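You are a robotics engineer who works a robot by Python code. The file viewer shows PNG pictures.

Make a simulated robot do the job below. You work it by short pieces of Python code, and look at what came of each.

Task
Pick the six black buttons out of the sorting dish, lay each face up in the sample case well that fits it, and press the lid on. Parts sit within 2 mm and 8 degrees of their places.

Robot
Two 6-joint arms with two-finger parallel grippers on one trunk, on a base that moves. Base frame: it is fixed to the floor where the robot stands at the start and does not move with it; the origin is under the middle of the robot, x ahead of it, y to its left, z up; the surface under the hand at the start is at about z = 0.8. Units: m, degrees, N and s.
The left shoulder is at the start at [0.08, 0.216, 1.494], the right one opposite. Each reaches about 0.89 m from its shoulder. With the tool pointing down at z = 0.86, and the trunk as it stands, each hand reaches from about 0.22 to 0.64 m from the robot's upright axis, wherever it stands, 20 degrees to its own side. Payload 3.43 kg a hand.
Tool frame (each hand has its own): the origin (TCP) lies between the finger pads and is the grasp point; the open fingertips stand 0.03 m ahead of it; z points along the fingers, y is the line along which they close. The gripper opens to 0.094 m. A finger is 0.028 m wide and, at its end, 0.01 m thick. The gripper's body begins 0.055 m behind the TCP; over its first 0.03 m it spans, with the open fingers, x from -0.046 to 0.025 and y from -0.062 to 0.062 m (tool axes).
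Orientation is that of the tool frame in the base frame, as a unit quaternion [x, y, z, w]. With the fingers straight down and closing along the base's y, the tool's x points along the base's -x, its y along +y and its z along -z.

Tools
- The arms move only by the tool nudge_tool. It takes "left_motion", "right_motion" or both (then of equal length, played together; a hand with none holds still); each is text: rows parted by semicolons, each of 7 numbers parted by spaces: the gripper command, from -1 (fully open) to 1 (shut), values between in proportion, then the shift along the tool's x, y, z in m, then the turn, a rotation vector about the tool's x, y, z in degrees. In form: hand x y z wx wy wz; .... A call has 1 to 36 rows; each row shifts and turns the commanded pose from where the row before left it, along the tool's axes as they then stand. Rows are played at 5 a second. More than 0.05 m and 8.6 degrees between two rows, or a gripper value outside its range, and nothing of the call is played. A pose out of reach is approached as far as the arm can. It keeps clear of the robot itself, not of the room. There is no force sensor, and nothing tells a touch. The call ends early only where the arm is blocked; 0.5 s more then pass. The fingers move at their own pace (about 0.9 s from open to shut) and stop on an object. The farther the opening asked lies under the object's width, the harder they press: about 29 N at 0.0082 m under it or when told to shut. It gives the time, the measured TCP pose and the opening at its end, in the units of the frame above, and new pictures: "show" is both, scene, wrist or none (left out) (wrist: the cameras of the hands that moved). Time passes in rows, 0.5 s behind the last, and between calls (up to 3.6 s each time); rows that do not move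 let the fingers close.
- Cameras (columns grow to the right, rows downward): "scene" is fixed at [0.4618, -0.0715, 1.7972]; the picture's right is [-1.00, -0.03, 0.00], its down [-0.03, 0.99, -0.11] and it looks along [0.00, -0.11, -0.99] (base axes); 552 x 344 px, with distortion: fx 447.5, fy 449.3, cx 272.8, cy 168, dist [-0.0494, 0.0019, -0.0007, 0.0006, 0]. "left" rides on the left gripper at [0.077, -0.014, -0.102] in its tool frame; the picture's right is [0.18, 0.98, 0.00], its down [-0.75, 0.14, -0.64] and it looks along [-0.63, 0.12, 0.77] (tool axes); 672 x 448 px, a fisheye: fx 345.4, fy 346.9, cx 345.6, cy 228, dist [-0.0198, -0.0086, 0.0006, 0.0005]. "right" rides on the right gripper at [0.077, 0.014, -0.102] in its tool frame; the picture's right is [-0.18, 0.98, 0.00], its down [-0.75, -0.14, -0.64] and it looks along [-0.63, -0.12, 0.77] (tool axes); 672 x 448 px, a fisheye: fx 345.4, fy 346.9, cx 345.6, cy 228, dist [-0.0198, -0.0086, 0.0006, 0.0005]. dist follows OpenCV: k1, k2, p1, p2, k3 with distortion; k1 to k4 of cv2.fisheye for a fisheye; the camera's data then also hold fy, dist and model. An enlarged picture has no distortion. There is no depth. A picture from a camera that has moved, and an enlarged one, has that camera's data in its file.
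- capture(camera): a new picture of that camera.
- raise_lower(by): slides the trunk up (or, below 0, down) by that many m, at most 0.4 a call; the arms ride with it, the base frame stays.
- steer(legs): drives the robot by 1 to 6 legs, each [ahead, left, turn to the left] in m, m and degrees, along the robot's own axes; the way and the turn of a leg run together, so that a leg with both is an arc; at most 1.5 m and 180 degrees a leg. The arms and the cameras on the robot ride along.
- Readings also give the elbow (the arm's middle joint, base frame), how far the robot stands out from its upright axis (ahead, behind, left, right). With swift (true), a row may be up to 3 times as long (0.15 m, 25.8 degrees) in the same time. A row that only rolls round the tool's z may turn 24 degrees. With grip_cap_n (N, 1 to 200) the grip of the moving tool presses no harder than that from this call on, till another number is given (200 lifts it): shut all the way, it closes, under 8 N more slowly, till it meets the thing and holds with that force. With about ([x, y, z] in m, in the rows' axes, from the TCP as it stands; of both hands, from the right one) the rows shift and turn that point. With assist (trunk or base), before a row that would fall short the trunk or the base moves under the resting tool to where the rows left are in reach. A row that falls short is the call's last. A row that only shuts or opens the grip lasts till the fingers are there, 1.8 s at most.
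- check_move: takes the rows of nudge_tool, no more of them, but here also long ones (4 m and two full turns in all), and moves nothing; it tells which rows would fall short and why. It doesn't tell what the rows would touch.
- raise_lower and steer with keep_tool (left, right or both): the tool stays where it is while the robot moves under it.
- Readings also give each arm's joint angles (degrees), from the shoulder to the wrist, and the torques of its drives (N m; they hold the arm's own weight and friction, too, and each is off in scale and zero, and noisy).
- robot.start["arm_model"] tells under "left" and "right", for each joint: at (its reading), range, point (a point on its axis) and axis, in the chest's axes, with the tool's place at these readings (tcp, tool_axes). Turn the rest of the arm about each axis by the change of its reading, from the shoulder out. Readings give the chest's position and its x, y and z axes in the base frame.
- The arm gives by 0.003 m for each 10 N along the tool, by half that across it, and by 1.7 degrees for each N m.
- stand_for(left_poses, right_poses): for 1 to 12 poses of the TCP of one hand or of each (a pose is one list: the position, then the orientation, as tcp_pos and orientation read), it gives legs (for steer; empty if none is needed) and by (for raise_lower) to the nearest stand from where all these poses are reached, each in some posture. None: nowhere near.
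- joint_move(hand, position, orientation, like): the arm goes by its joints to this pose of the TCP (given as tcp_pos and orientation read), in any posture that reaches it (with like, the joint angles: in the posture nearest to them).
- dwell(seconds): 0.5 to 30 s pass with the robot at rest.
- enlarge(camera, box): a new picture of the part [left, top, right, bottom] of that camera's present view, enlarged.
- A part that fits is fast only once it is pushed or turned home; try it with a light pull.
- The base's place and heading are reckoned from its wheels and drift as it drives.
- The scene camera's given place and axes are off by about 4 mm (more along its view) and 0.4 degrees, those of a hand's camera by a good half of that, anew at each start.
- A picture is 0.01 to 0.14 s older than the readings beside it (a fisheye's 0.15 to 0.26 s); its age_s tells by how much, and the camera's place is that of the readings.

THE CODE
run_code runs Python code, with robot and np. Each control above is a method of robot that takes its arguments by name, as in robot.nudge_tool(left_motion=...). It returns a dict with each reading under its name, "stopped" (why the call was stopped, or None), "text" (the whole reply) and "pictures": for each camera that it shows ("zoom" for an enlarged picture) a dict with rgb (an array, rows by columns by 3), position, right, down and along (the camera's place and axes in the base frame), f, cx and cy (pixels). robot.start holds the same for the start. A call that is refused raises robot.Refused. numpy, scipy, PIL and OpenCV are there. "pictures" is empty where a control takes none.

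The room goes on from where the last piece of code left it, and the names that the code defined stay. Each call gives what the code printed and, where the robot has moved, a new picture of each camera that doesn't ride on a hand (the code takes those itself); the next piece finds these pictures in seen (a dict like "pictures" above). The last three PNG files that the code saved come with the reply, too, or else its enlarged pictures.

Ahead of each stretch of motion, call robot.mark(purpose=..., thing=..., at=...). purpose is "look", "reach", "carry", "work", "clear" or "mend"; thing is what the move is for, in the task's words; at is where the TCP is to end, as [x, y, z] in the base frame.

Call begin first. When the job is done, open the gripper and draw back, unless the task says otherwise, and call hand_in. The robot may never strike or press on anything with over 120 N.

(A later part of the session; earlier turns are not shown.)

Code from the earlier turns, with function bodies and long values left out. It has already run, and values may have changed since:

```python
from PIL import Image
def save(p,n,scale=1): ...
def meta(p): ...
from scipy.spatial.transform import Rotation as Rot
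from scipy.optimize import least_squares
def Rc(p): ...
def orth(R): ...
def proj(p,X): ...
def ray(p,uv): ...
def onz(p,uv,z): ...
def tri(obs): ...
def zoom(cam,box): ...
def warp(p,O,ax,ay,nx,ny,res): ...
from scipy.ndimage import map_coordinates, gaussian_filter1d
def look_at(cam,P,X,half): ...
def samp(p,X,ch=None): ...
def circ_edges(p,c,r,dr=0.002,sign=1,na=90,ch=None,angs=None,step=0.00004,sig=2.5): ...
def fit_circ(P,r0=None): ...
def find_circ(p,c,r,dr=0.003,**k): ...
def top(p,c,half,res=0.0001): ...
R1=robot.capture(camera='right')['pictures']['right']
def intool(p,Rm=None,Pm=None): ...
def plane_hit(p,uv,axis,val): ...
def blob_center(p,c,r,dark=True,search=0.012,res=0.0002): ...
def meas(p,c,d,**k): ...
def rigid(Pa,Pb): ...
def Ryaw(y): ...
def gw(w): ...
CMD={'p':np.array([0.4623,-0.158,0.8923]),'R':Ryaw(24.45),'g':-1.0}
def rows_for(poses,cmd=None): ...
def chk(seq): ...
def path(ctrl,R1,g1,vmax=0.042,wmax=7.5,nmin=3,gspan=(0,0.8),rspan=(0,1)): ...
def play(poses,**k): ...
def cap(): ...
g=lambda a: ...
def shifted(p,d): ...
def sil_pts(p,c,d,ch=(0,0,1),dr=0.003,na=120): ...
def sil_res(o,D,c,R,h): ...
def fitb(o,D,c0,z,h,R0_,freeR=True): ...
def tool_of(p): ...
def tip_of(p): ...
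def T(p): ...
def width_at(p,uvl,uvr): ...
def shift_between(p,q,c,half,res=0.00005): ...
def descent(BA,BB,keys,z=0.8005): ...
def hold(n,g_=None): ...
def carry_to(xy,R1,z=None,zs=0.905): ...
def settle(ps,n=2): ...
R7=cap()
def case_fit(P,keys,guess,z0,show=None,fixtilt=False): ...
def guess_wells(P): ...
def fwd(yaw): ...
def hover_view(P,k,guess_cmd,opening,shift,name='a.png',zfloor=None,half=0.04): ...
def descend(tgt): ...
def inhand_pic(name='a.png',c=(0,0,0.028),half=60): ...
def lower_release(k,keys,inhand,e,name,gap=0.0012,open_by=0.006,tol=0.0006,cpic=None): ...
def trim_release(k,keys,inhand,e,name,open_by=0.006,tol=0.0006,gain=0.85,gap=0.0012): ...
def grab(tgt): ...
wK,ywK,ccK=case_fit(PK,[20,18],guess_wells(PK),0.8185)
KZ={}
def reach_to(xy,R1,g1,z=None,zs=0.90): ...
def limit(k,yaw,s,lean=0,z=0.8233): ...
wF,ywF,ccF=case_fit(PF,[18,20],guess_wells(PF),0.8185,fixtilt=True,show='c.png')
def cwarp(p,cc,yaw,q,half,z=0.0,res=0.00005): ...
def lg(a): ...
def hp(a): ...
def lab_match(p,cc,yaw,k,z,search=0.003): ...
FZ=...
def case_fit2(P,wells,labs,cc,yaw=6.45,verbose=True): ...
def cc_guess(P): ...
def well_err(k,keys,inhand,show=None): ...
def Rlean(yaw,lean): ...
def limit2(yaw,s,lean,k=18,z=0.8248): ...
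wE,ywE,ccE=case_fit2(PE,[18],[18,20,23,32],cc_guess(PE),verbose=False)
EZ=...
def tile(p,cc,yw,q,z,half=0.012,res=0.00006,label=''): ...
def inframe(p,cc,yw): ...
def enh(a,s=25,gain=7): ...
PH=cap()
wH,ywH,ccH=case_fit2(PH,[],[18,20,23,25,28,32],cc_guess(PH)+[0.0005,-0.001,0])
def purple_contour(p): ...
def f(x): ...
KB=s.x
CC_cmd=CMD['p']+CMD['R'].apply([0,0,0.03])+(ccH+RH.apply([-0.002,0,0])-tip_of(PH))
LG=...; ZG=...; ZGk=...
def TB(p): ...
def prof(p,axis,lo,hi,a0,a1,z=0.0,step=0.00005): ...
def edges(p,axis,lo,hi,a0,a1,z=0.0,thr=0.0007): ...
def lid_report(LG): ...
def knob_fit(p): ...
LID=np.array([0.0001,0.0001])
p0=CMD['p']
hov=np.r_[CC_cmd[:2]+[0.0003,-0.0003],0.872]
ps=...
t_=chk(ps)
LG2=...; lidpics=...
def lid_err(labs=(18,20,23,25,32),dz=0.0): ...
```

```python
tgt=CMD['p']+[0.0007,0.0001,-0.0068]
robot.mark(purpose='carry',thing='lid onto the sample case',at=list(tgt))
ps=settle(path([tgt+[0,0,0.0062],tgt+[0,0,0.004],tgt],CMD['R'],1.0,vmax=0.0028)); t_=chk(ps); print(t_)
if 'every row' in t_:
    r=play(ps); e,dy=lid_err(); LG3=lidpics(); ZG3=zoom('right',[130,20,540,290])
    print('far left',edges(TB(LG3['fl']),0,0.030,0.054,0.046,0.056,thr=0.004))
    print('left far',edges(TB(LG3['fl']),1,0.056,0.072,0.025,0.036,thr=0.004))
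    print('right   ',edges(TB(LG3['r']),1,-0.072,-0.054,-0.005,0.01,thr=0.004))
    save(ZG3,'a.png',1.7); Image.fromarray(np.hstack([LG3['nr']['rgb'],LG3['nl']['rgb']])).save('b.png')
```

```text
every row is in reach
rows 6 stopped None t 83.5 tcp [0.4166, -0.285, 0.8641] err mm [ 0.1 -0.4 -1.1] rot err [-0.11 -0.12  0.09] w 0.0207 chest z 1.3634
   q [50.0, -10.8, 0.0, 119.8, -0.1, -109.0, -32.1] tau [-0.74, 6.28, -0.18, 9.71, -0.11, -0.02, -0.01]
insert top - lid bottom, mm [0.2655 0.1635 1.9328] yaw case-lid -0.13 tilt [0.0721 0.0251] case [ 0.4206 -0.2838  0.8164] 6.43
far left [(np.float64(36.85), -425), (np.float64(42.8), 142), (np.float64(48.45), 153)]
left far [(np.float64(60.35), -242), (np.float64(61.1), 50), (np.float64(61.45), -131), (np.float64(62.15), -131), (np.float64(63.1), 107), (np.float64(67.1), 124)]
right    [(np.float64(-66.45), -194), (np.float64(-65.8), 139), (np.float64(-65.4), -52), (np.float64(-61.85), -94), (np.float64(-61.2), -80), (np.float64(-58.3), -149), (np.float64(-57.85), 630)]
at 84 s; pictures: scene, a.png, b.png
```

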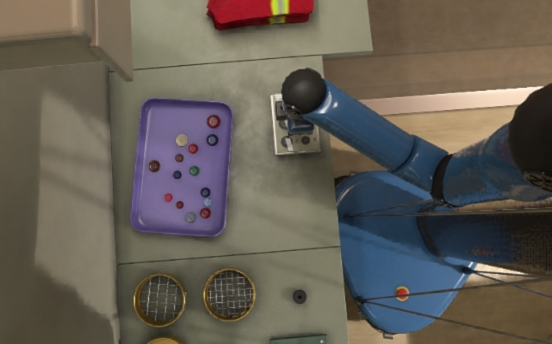

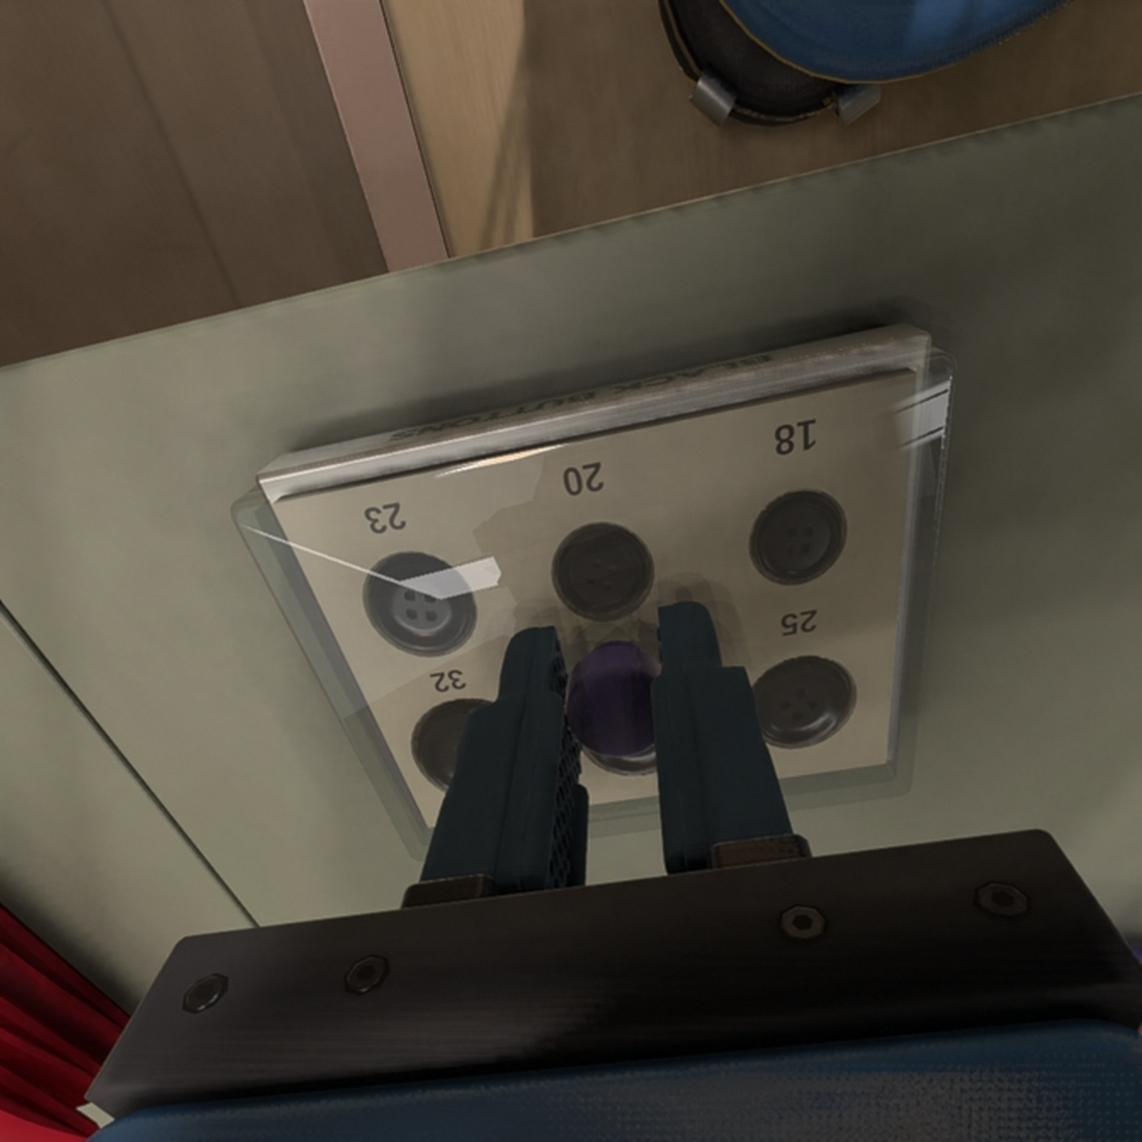

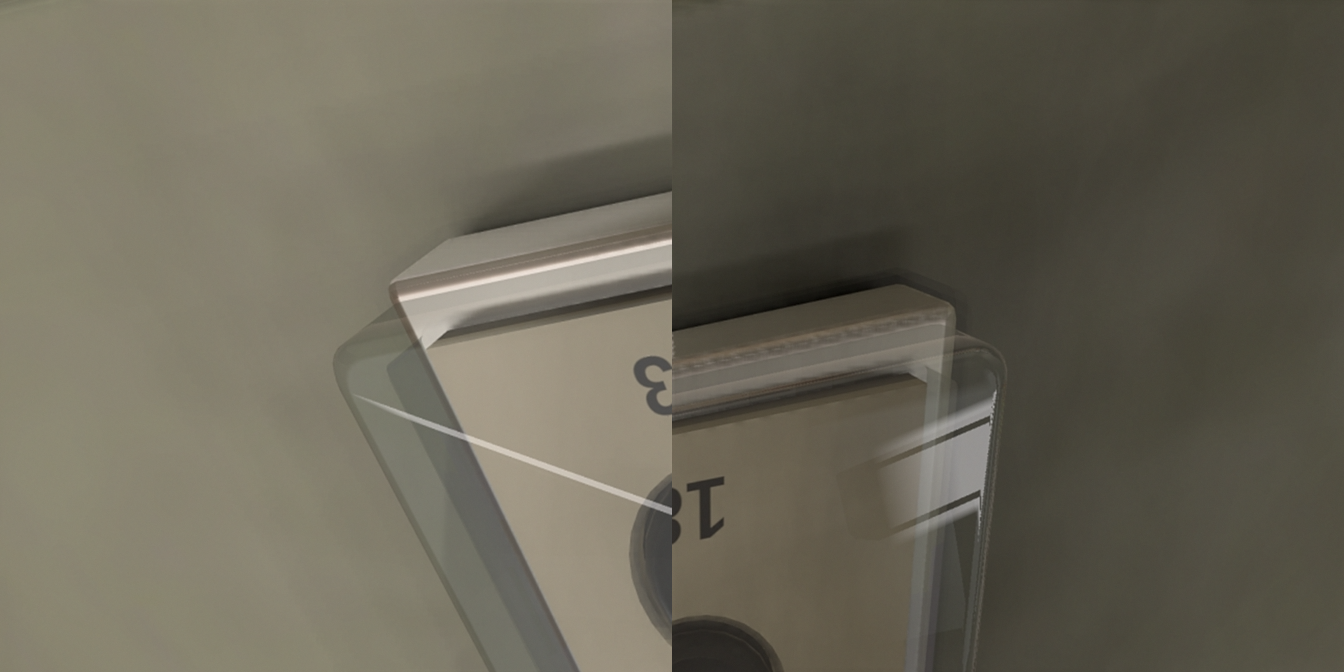

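```python
ZSEAT=CMD['p'][2]-0.0033
tgt=np.r_[CMD['p'][:2]+[0.0001,0.0001],ZSEAT-0.008]
robot.mark(purpose='work',thing='lid, pressed home',at=[*tgt[:2],ZSEAT])
ps=settle(path([tgt],CMD['R'],1.0,vmax=0.003),3); t_=chk(ps); print(t_)
if 'every row' in t_:
    r=play(ps); print(r['text'][:300]); e,dy=lid_err(dz=-0.006); LG4=lidpics(); ZG4=zoom('right',[130,20,540,290])
    print('far left',edges(TB(LG4['fl']),0,0.030,0.054,0.046,0.056,thr=0.004))
    print('left far',edges(TB(LG4['fl']),1,0.056,0.072,0.025,0.036,thr=0.004))
    print('right   ',edges(TB(LG4['r']),1,-0.072,-0.054,-0.005,0.01,thr=0.004))
    save(ZG4,'a.png',1.7); Image.fromarray(np.hstack([LG4['nr']['rgb'],LG4['nl']['rgb']])).save('b.png')
```

```text
every row is in reach
rows 9 stopped None t 85.4 tcp [0.4165, -0.284, 0.8616] err mm [-0.1  0.5  7.7] rot err [-0.22 -0.24 -0.03] w 0.0207 chest z 1.3634
   q [50.0, -10.7, 0.0, 119.2, 0.0, -108.2, -32.1] tau [-0.69, 0.26, -0.13, 1.22, 0.14, 0.16, 0.01]
clock: 85.4
left_tcp_pos: [0.5451, 0.3091, 0.9501]
left_orientation: [-0.212, 0.977, -0.001, 0.001]
left_grip_width: 0.0941
left_joint angles: [-16.4, 38.4, 0.0, 67.8, 0.0, -106.2, 16.4]
left_joint torques: [0.02, 20.81, -0.06, 6.61, 0.04, -0.08, -0.02]
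left_elbow: [0.2356, 0.2663, 1.1045]
right_tcp
insert top - lid bottom, mm [-0.2274  0.0163  4.798 ] yaw case-lid -0.15 tilt [0.1303 0.2406] case [ 0.4201 -0.2835  0.8175] 6.51
far left [(np.float64(38.6), -457), (np.float64(42.6), 134), (np.float64(48.25), 147)]
left far [(np.float64(61.05), -379), (np.float64(61.4), 61), (np.float64(61.85), 50), (np.float64(62.3), -215), (np.float64(62.95), -74), (np.float64(63.95), 48), (np.float64(67.05), 122)]
right    [(np.float64(-66.45), -195), (np.float64(-65.75), 128), (np.float64(-65.35), -54), (np.float64(-61.8), -81), (np.float64(-61.15), -77), (np.float64(-59.75), -151), (np.float64(-59.25), 735)]
at 85 s; pictures: scene, a.png, b.png
```

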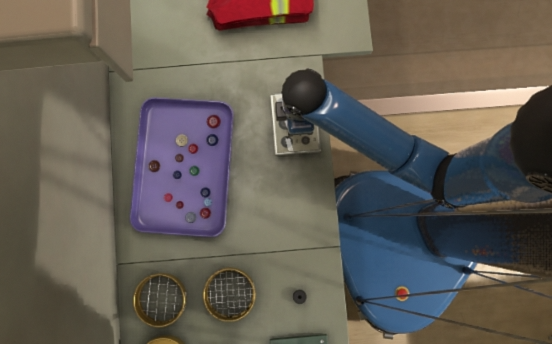

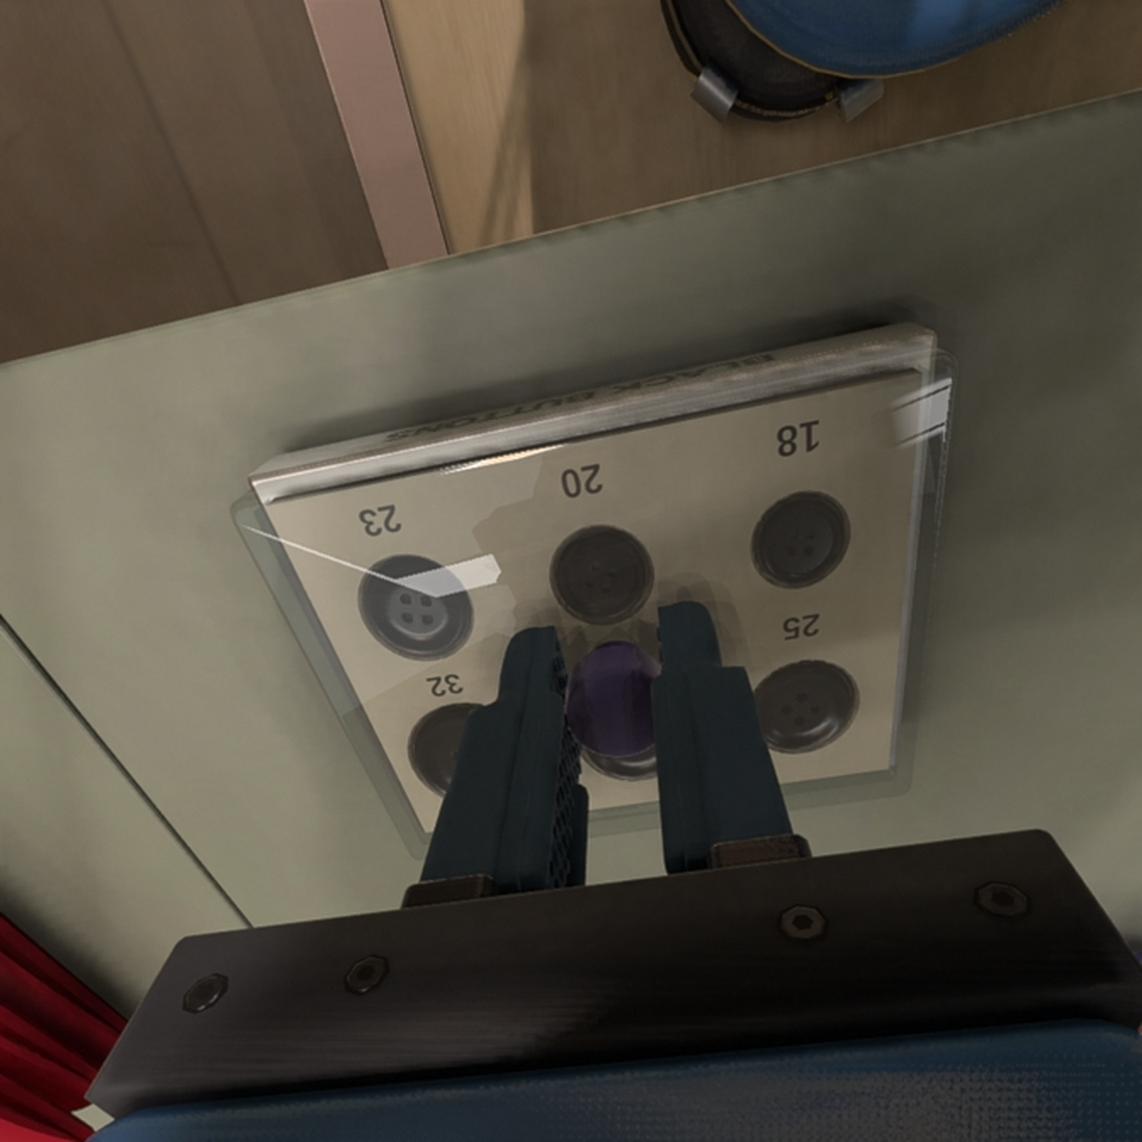

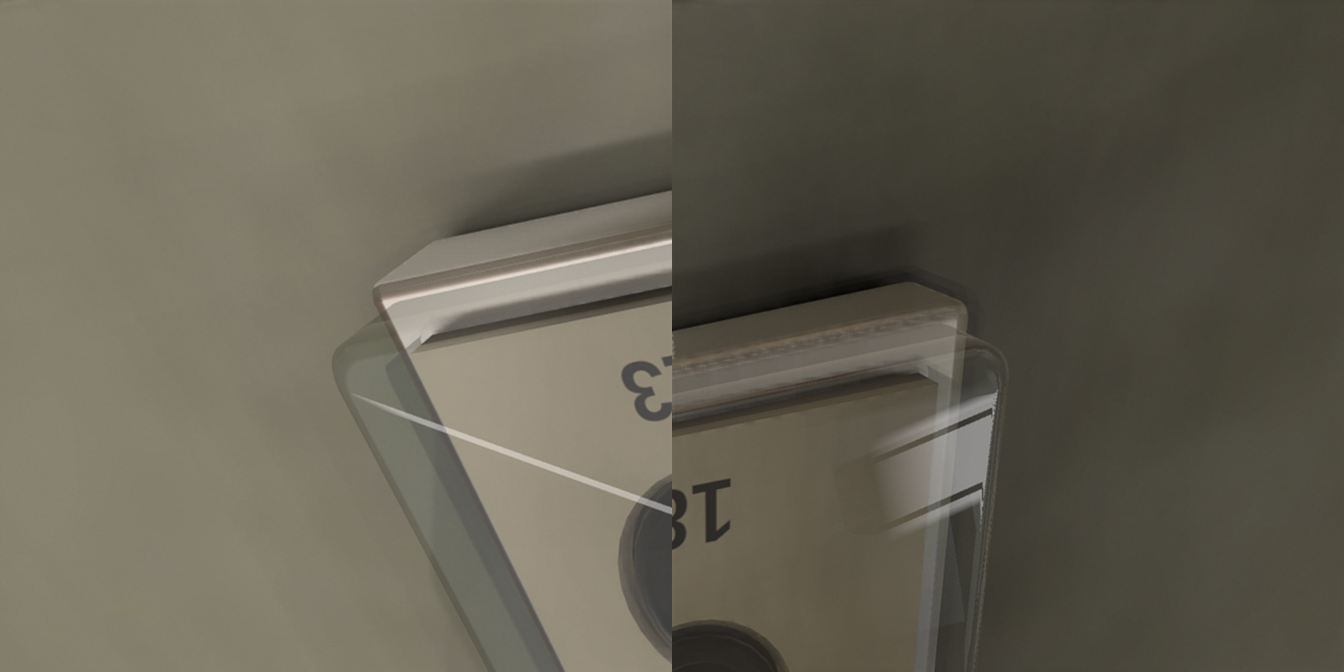

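```python
def ed(p,cc,yw,axis,lo,hi,a0,a1,z,thr=0.004): return [(float(a),b) for a,b in edges(inframe(p,cc,yw),axis,lo,hi,a0,a1,z=z,thr=thr)]
print('K left side (cam y 58.5)',ed(KZ['nl'],ccK,ywK,1,0.060,0.074,-0.04,-0.03,0.001))
print('E near side (cam x -85.3)',ed(EZ['nm'],ccE,ywE,0,-0.060,-0.045,-0.008,0.008,0.001))
print('K near side (cam x -61.4)',ed(KZ['nm'],ccK,ywK,0,-0.060,-0.045,-0.008,0.008,0.001))
print('F right side (cam y -88.2)',ed(FZ['r'],ccF,ywF,1,-0.076,-0.060,-0.008,0.008,0.001))
ZHc=None
wG,ywG,ccG=None,None,None
print('H left side (cam y 193.3, z 156.3)',ed(PH,ccH,ywH,1,0.058,0.095,-0.02,0.02,0.001,thr=0.003))
print('R1 near', Rot.from_euler('z',-6.45,degrees=True).apply(R1['position']-[0.4181,-0.2861,0.82]))
ZN=zoom('right',[130,60,250,170]); ZN2=zoom('right',[430,20,530,120])
Image.fromarray(np.hstack([(255*(z['rgb']/255.)**0.7).astype(np.uint8) for z in (look_at('right',T(R7),[0.047,-0.066,0.04],22),look_at('right',T(R7),[0.047,0.066,0.04],22))])).save('a.png')
Zs=zoom('scene',[262,118,330,162]); save(Zs,'b.png',2)
Lp=robot.capture(camera='left')['pictures']['left']; save(Lp,'c.png',1.5); print(proj(Lp,[0.417,-0.22,0.82]))
```

```text
K left side (cam y 58.5) [(64.05, -1132), (64.85, 674), (66.95, -561), (68.05, -1750), (68.9, 298), (70.05, 168), (71.0, 101)]
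E near side (cam x -85.3) [(-57.85, -97), (-57.15, -635), (-56.85, 1243), (-56.3, -273), (-55.8, -60), (-55.4, -114), (-55.1, 463), (-54.45, 197), (-53.85, 325), (-53.55, -105), (-53.15, 1014), (-50.65, -630), (-49.4, -1785), (-48.75, 681), (-48.15, 1109)]
K near side (cam x -61.4) [(-57.9, -282), (-55.2, -83), (-54.65, -60), (-54.4, -62), (-54.05, 459), (-53.55, 312), (-53.2, -91), (-52.9, 210), (-52.25, 977), (-49.75, -529), (-49.15, -51), (-48.55, -1482), (-48.15, 1482)]
F right side (cam y -88.2) [(-71.95, -69), (-71.65, -72), (-71.2, -90), (-70.85, 507), (-69.35, -151), (-68.75, 291), (-68.5, -209), (-68.15, 1311), (-67.75, -97), (-65.6, -98), (-64.9, -1680), (-64.5, 652), (-64.05, 669)]
H left side (cam y 193.3, z 156.3) [(64.5, -354), (66.4, -221), (67.85, 444), (70.9, 81), (72.9, -204), (83.25, -259), (85.0, 108), (86.1, 107), (86.5, 107)]
R1 near [-0.1439 -0.0203  0.1752]
[[   0.0977 -162.4404]]
at 85 s; pictures: a.png, b.png, c.png
```

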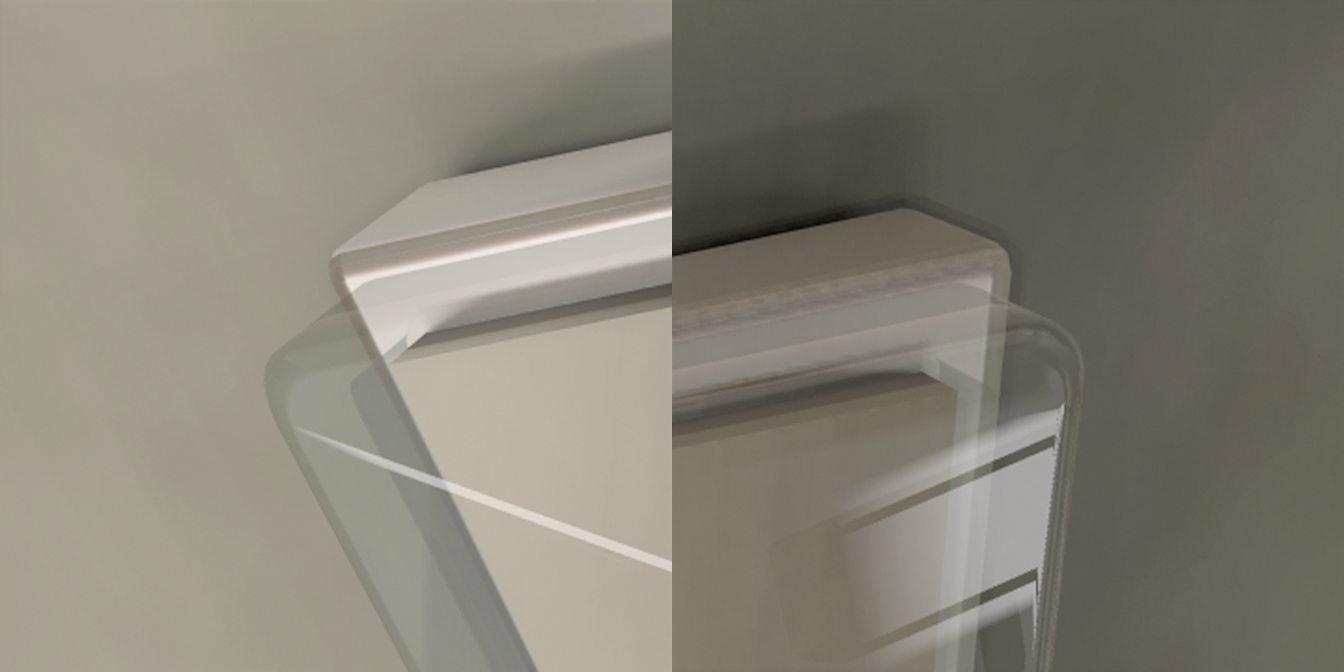

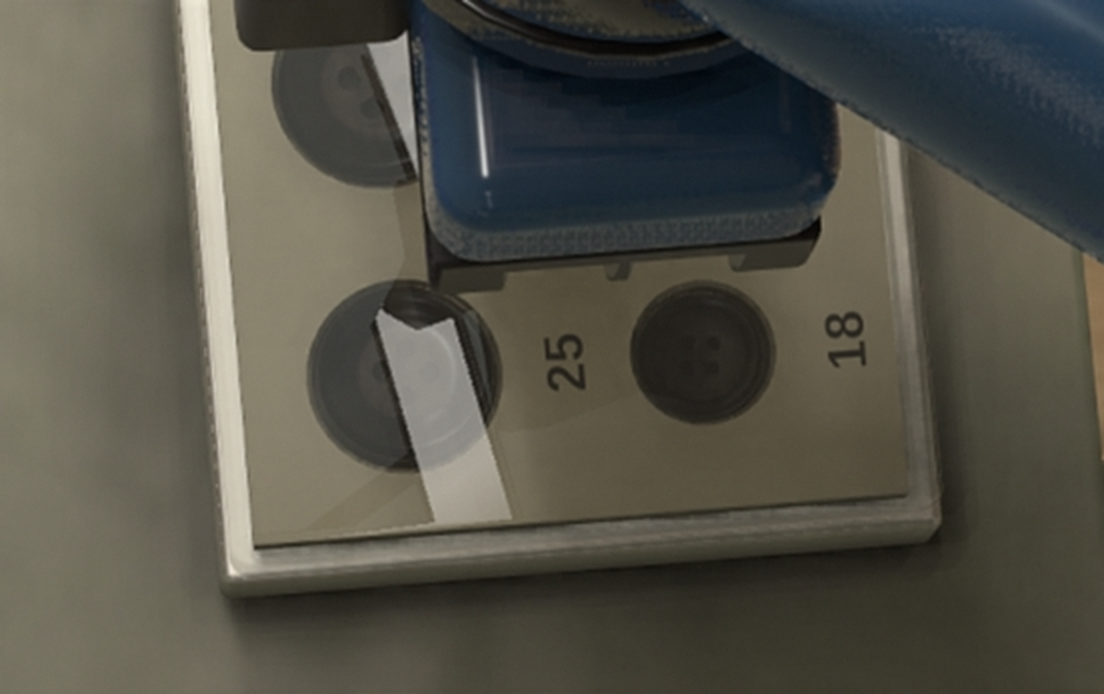

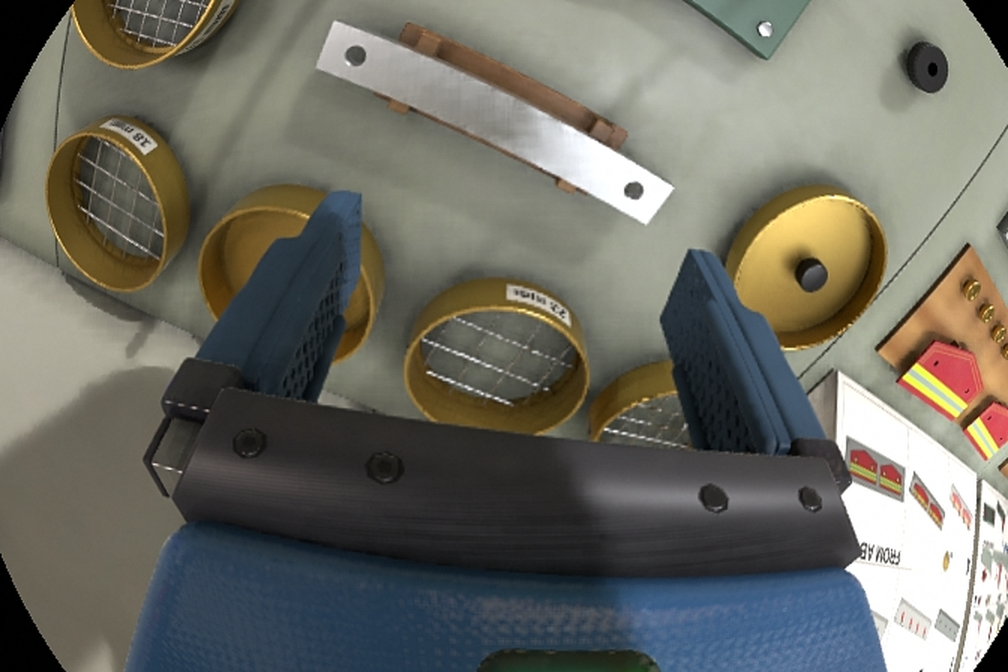

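```python
tgt=CMD['p']+[0,0,-0.005]
robot.mark(purpose='work',thing='lid, pressed home',at=[*tgt[:2],ZSEAT])
ps=settle(path([tgt],CMD['R'],1.0,vmax=0.003),2); t_=chk(ps); print(t_)
if 'every row' in t_:
    r=play(ps); e,dy=lid_err(dz=-0.011); LG5=lidpics()
    print('far left',edges(TB(LG5['fl']),0,0.030,0.054,0.046,0.056,thr=0.004))
    print('left far',edges(TB(LG5['fl']),1,0.056,0.072,0.025,0.036,thr=0.004))
    print('right   ',edges(TB(LG5['r']),1,-0.072,-0.054,-0.005,0.01,thr=0.004))
    Image.fromarray(np.hstack([(255*(z['rgb']/255.)**0.7).astype(np.uint8) for z in (look_at('right',T(R7),[0.047,-0.066,0.04],22),look_at('right',T(R7),[0.047,0.066,0.04],22))])).save('a.png')
```

```text
every row is in reach
rows 5 stopped None t 86.5 tcp [0.4165, -0.2839, 0.8616] err mm [-0.1  0.6 12.7] rot err [-0.32 -0.36 -0.03] w 0.0207 chest z 1.3636
   q [50.1, -10.7, 0.0, 119.1, 0.0, -108.0, -32.2] tau [-0.31, -4.41, -0.07, -3.29, -0.09, 0.1, -0.03]
insert top - lid bottom, mm [-0.2717  0.0304  4.7902] yaw case-lid -0.16 tilt [0.149  0.3828] case [ 0.4202 -0.284   0.817 ] 6.46
far left [(np.float64(38.55), -459), (np.float64(42.55), 133), (np.float64(48.15), 149)]
left far [(np.float64(61.05), -378), (np.float64(61.4), 59), (np.float64(61.9), 48), (np.float64(62.3), -205), (np.float64(62.95), -68), (np.float64(64.0), 46), (np.float64(67.05), 123)]
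right    [(np.float64(-66.4), -195), (np.float64(-65.7), 127), (np.float64(-65.35), -57), (np.float64(-61.75), -83), (np.float64(-61.05), -72), (np.float64(-59.65), -162), (np.float64(-59.15), 737)]
at 87 s; pictures: scene, a.png
```

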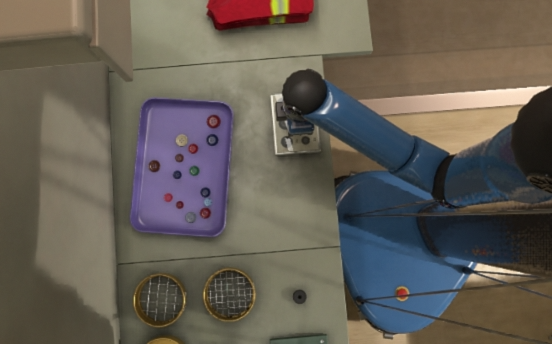

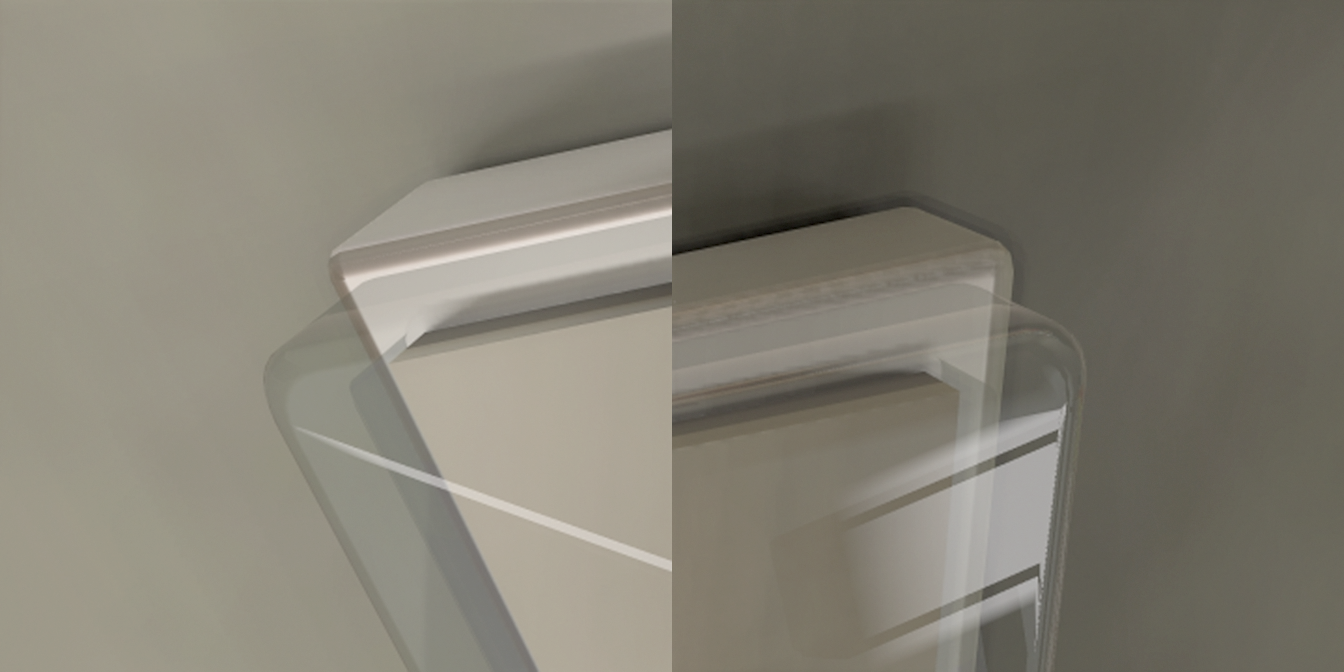

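```python
tgt=np.r_[CMD['p'][:2],0.8639]
robot.mark(purpose='work',thing='lid, light pull to check it',at=list(tgt))
r=play(settle(path([tgt],CMD['R'],1.0,vmax=0.006),2)); e,dy=lid_err(); LG6=lidpics()
print('far left',edges(TB(LG6['fl']),0,0.030,0.054,0.046,0.056,thr=0.004))
print('right   ',edges(TB(LG6['r']),1,-0.072,-0.054,-0.005,0.01,thr=0.004))
Image.fromarray(np.hstack([(255*(z['rgb']/255.)**0.7).astype(np.uint8) for z in (look_at('right',T(R7),[0.047,-0.066,0.04],22),look_at('right',T(R7),[0.047,0.066,0.04],22))])).save('a.png')
ZG6=zoom('right',[130,20,540,290]); save(ZG6,'b.png',1.7)
```

```text
rows 6 stopped None t 87.8 tcp [0.4166, -0.284, 0.8617] err mm [-0.   0.5 -2.2] rot err [-0.23 -0.01  0.09] w 0.0207 chest z 1.3642
   q [49.9, -10.9, 0.0, 119.6, -0.2, -108.5, -32.0] tau [-0.16, 7.64, -0.24, 11.68, -0.01, -0.01, -0.06]
insert top - lid bottom, mm [-0.1456  0.0252  4.756 ] yaw case-lid -0.11 tilt [0.2423 0.0506] case [ 0.4206 -0.2839  0.8183] 6.59
far left [(np.float64(38.85), -456), (np.float64(42.85), 138), (np.float64(48.45), 148)]
right    [(np.float64(-66.4), -197), (np.float64(-65.75), 130), (np.float64(-65.35), -53), (np.float64(-61.8), -83), (np.float64(-61.15), -78), (np.float64(-59.7), -152), (np.float64(-59.25), 731)]
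at 88 s; pictures: scene, a.png, b.png
```

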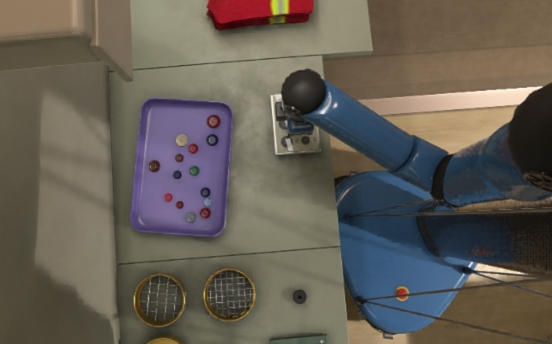

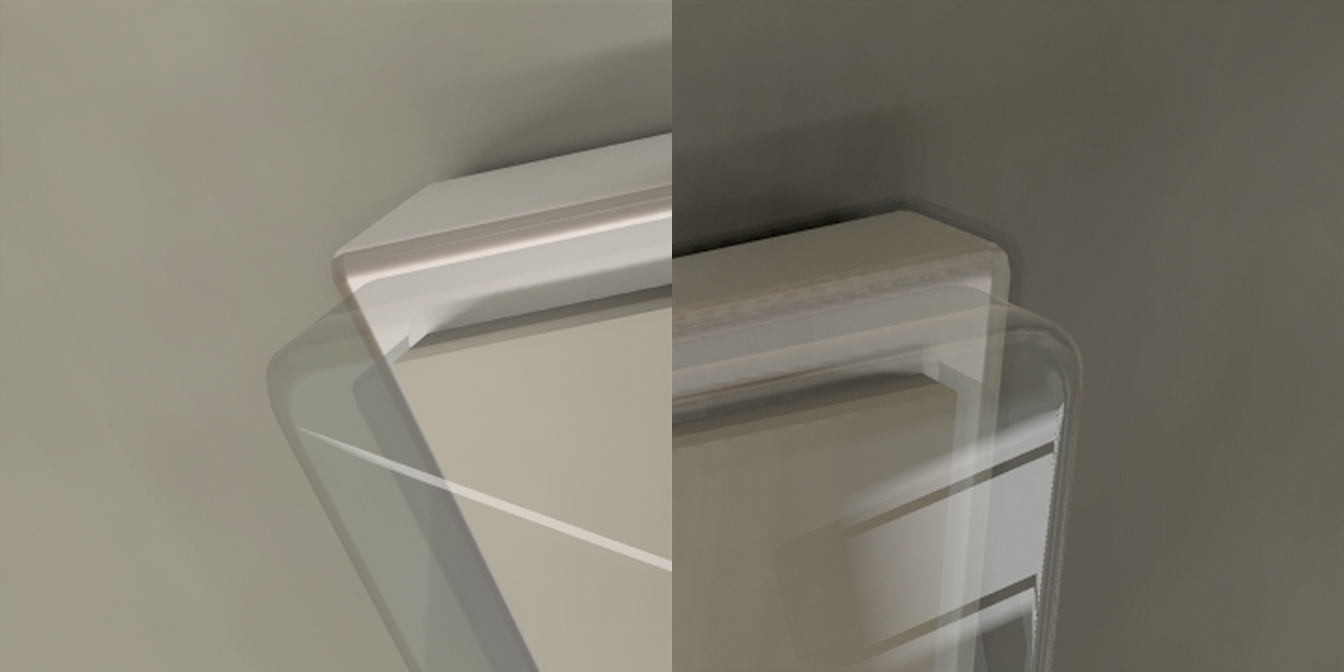

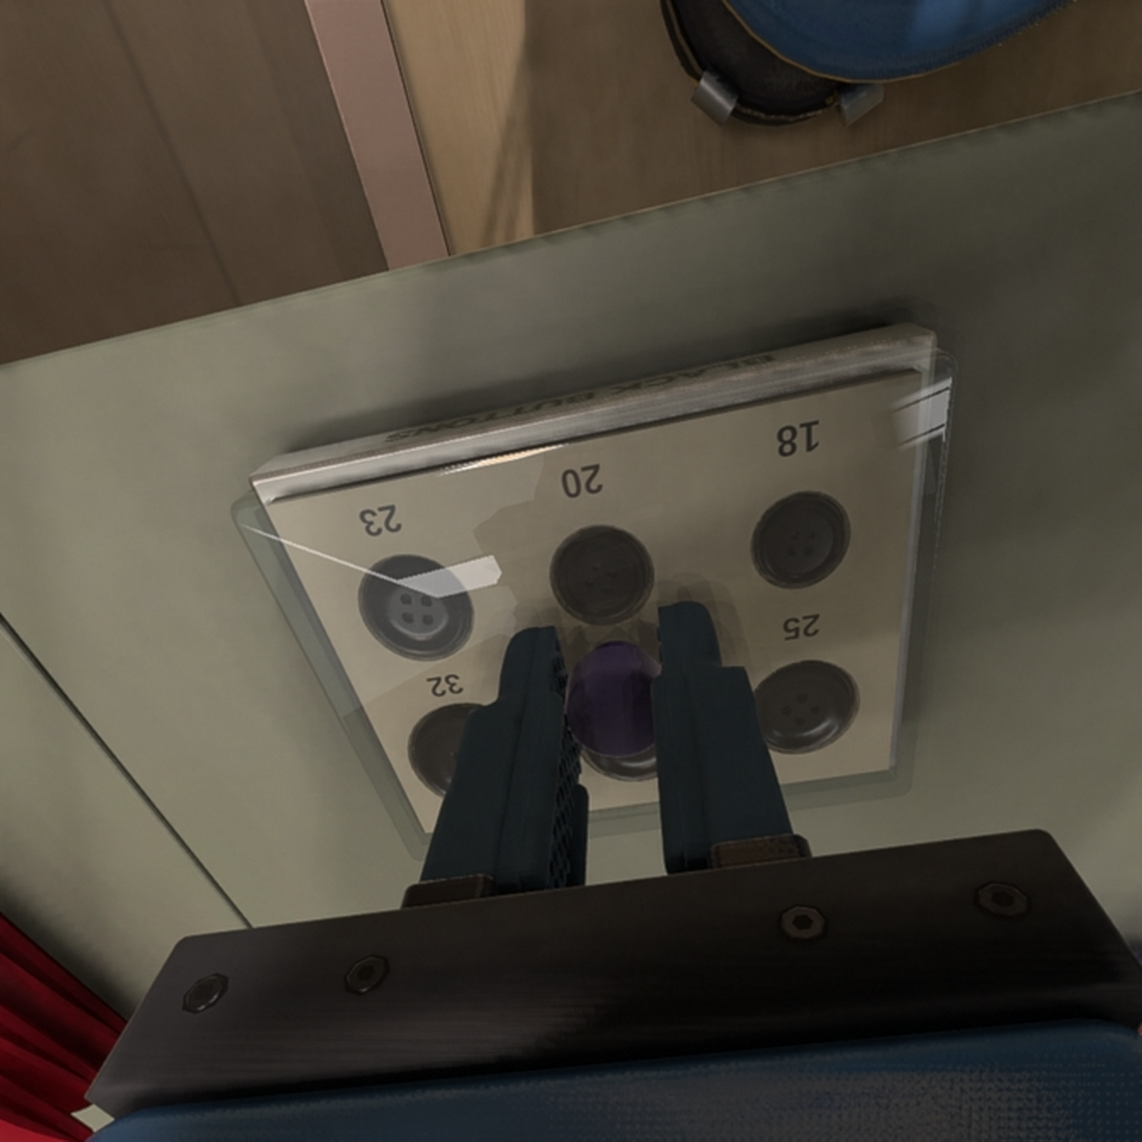

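```python
end=np.array([0.48,-0.14,0.945]); Rend=Rlean(6.45,-14)
p0=CMD['p'].copy(); g0=CMD['g']
pre=[(p0-[0,0,0.001],CMD['R'],g0),(p0-[0,0,0.001],CMD['R'],gw(0.05))]
keep=dict(CMD); CMD['p'],CMD['g']=pre[-1][0],pre[-1][2]
ps=pre+path([p0+[0,0,0.055],[0.44,-0.28,0.925],end],Rend,-1.0,vmax=0.035,rspan=(0.12,0.8),gspan=(0.1,0.6)); CMD.update(keep)
ps=settle(ps,2); print(np.array([p[0] for p in ps])); t_=chk(ps); print(t_)
if 'every row' in t_:
    robot.mark(purpose='clear',thing='lid',at=list(end))
    r=play(ps)
    Zs=zoom('scene',[255,86,335,160]); save(Zs,'a.png',2)
    Zd=zoom('scene',[120,90,250,250]); save(Zd,'b.png',2)
    PZ=cap(); save(PZ,'c.png',1.5)
```

```text
[[ 0.4166 -0.2845  0.8629]
 [ 0.4166 -0.2845  0.8629]
 [ 0.4167 -0.2845  0.869 ]
 [ 0.4184 -0.2836  0.8863]
 [ 0.4269 -0.2746  0.9095]
 [ 0.4413 -0.2494  0.9243]
 [ 0.4546 -0.2181  0.9323]
 [ 0.4654 -0.1876  0.9378]
 [ 0.4734 -0.1624  0.9417]
 [ 0.4783 -0.1458  0.9442]
 [ 0.48   -0.14    0.945 ]
 [ 0.48   -0.14    0.945 ]
 [ 0.48   -0.14    0.945 ]]
every row is in reach
rows 13 stopped None t 90.9 tcp [0.48, -0.1401, 0.9443] err mm [ 0.  -0.1 -0.7] rot err [-0.09 -0.16  0.01] w 0.0936 chest z 1.3644
   q [20.6, -8.6, 0.0, 131.9, 0.6, -109.3, -2.3] tau [-0.39, 6.51, -0.19, 9.28, 0.1, 0.23, -0.05]
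at 91 s; pictures: scene, a.png, b.png, c.png
```

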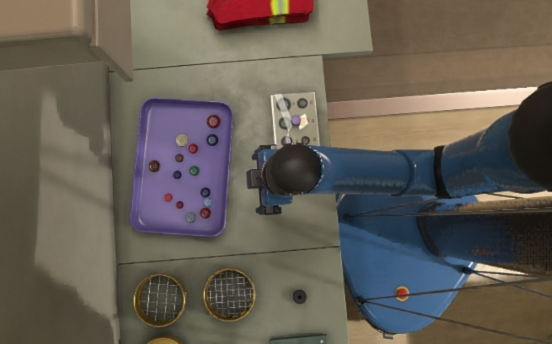

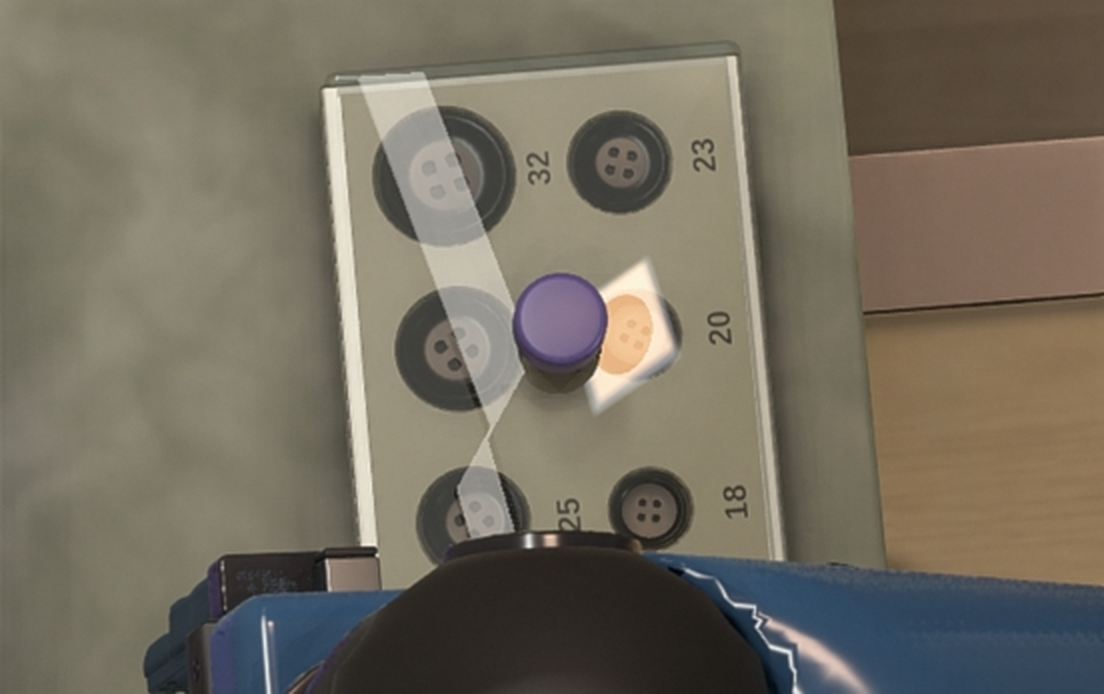

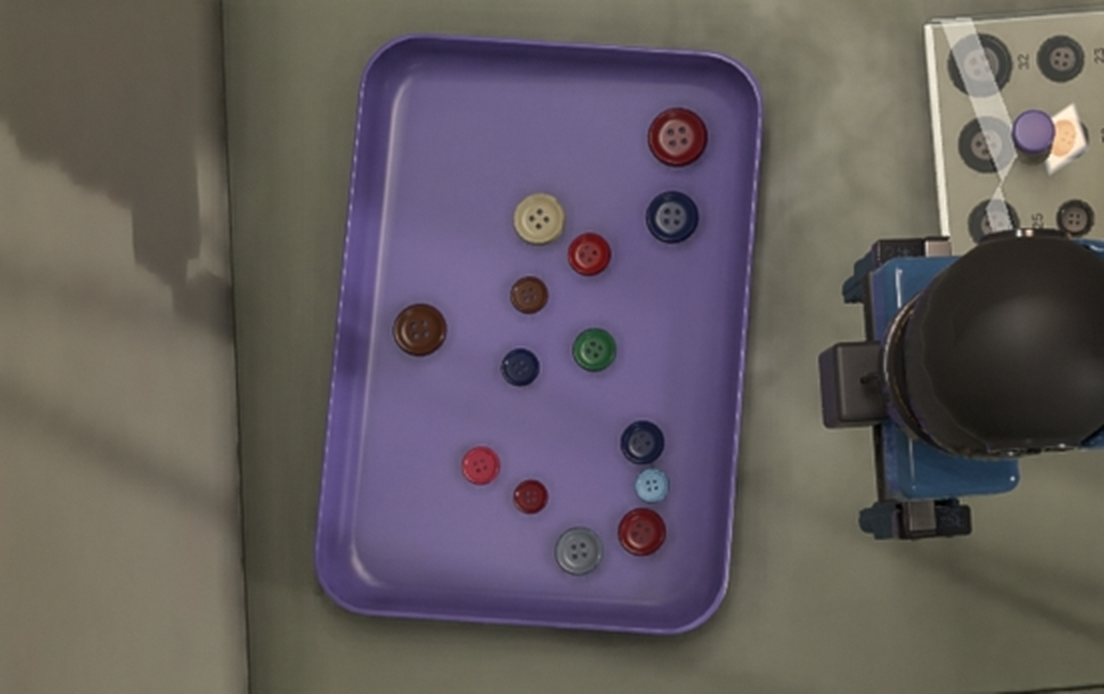

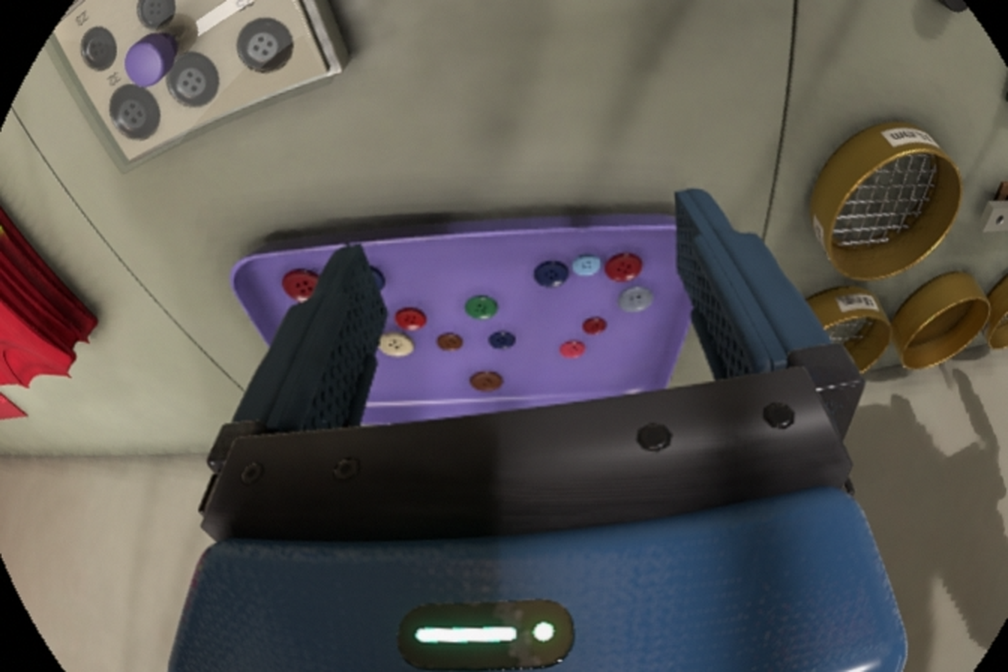

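Request:
hand_in()

```text
Handed in.
```

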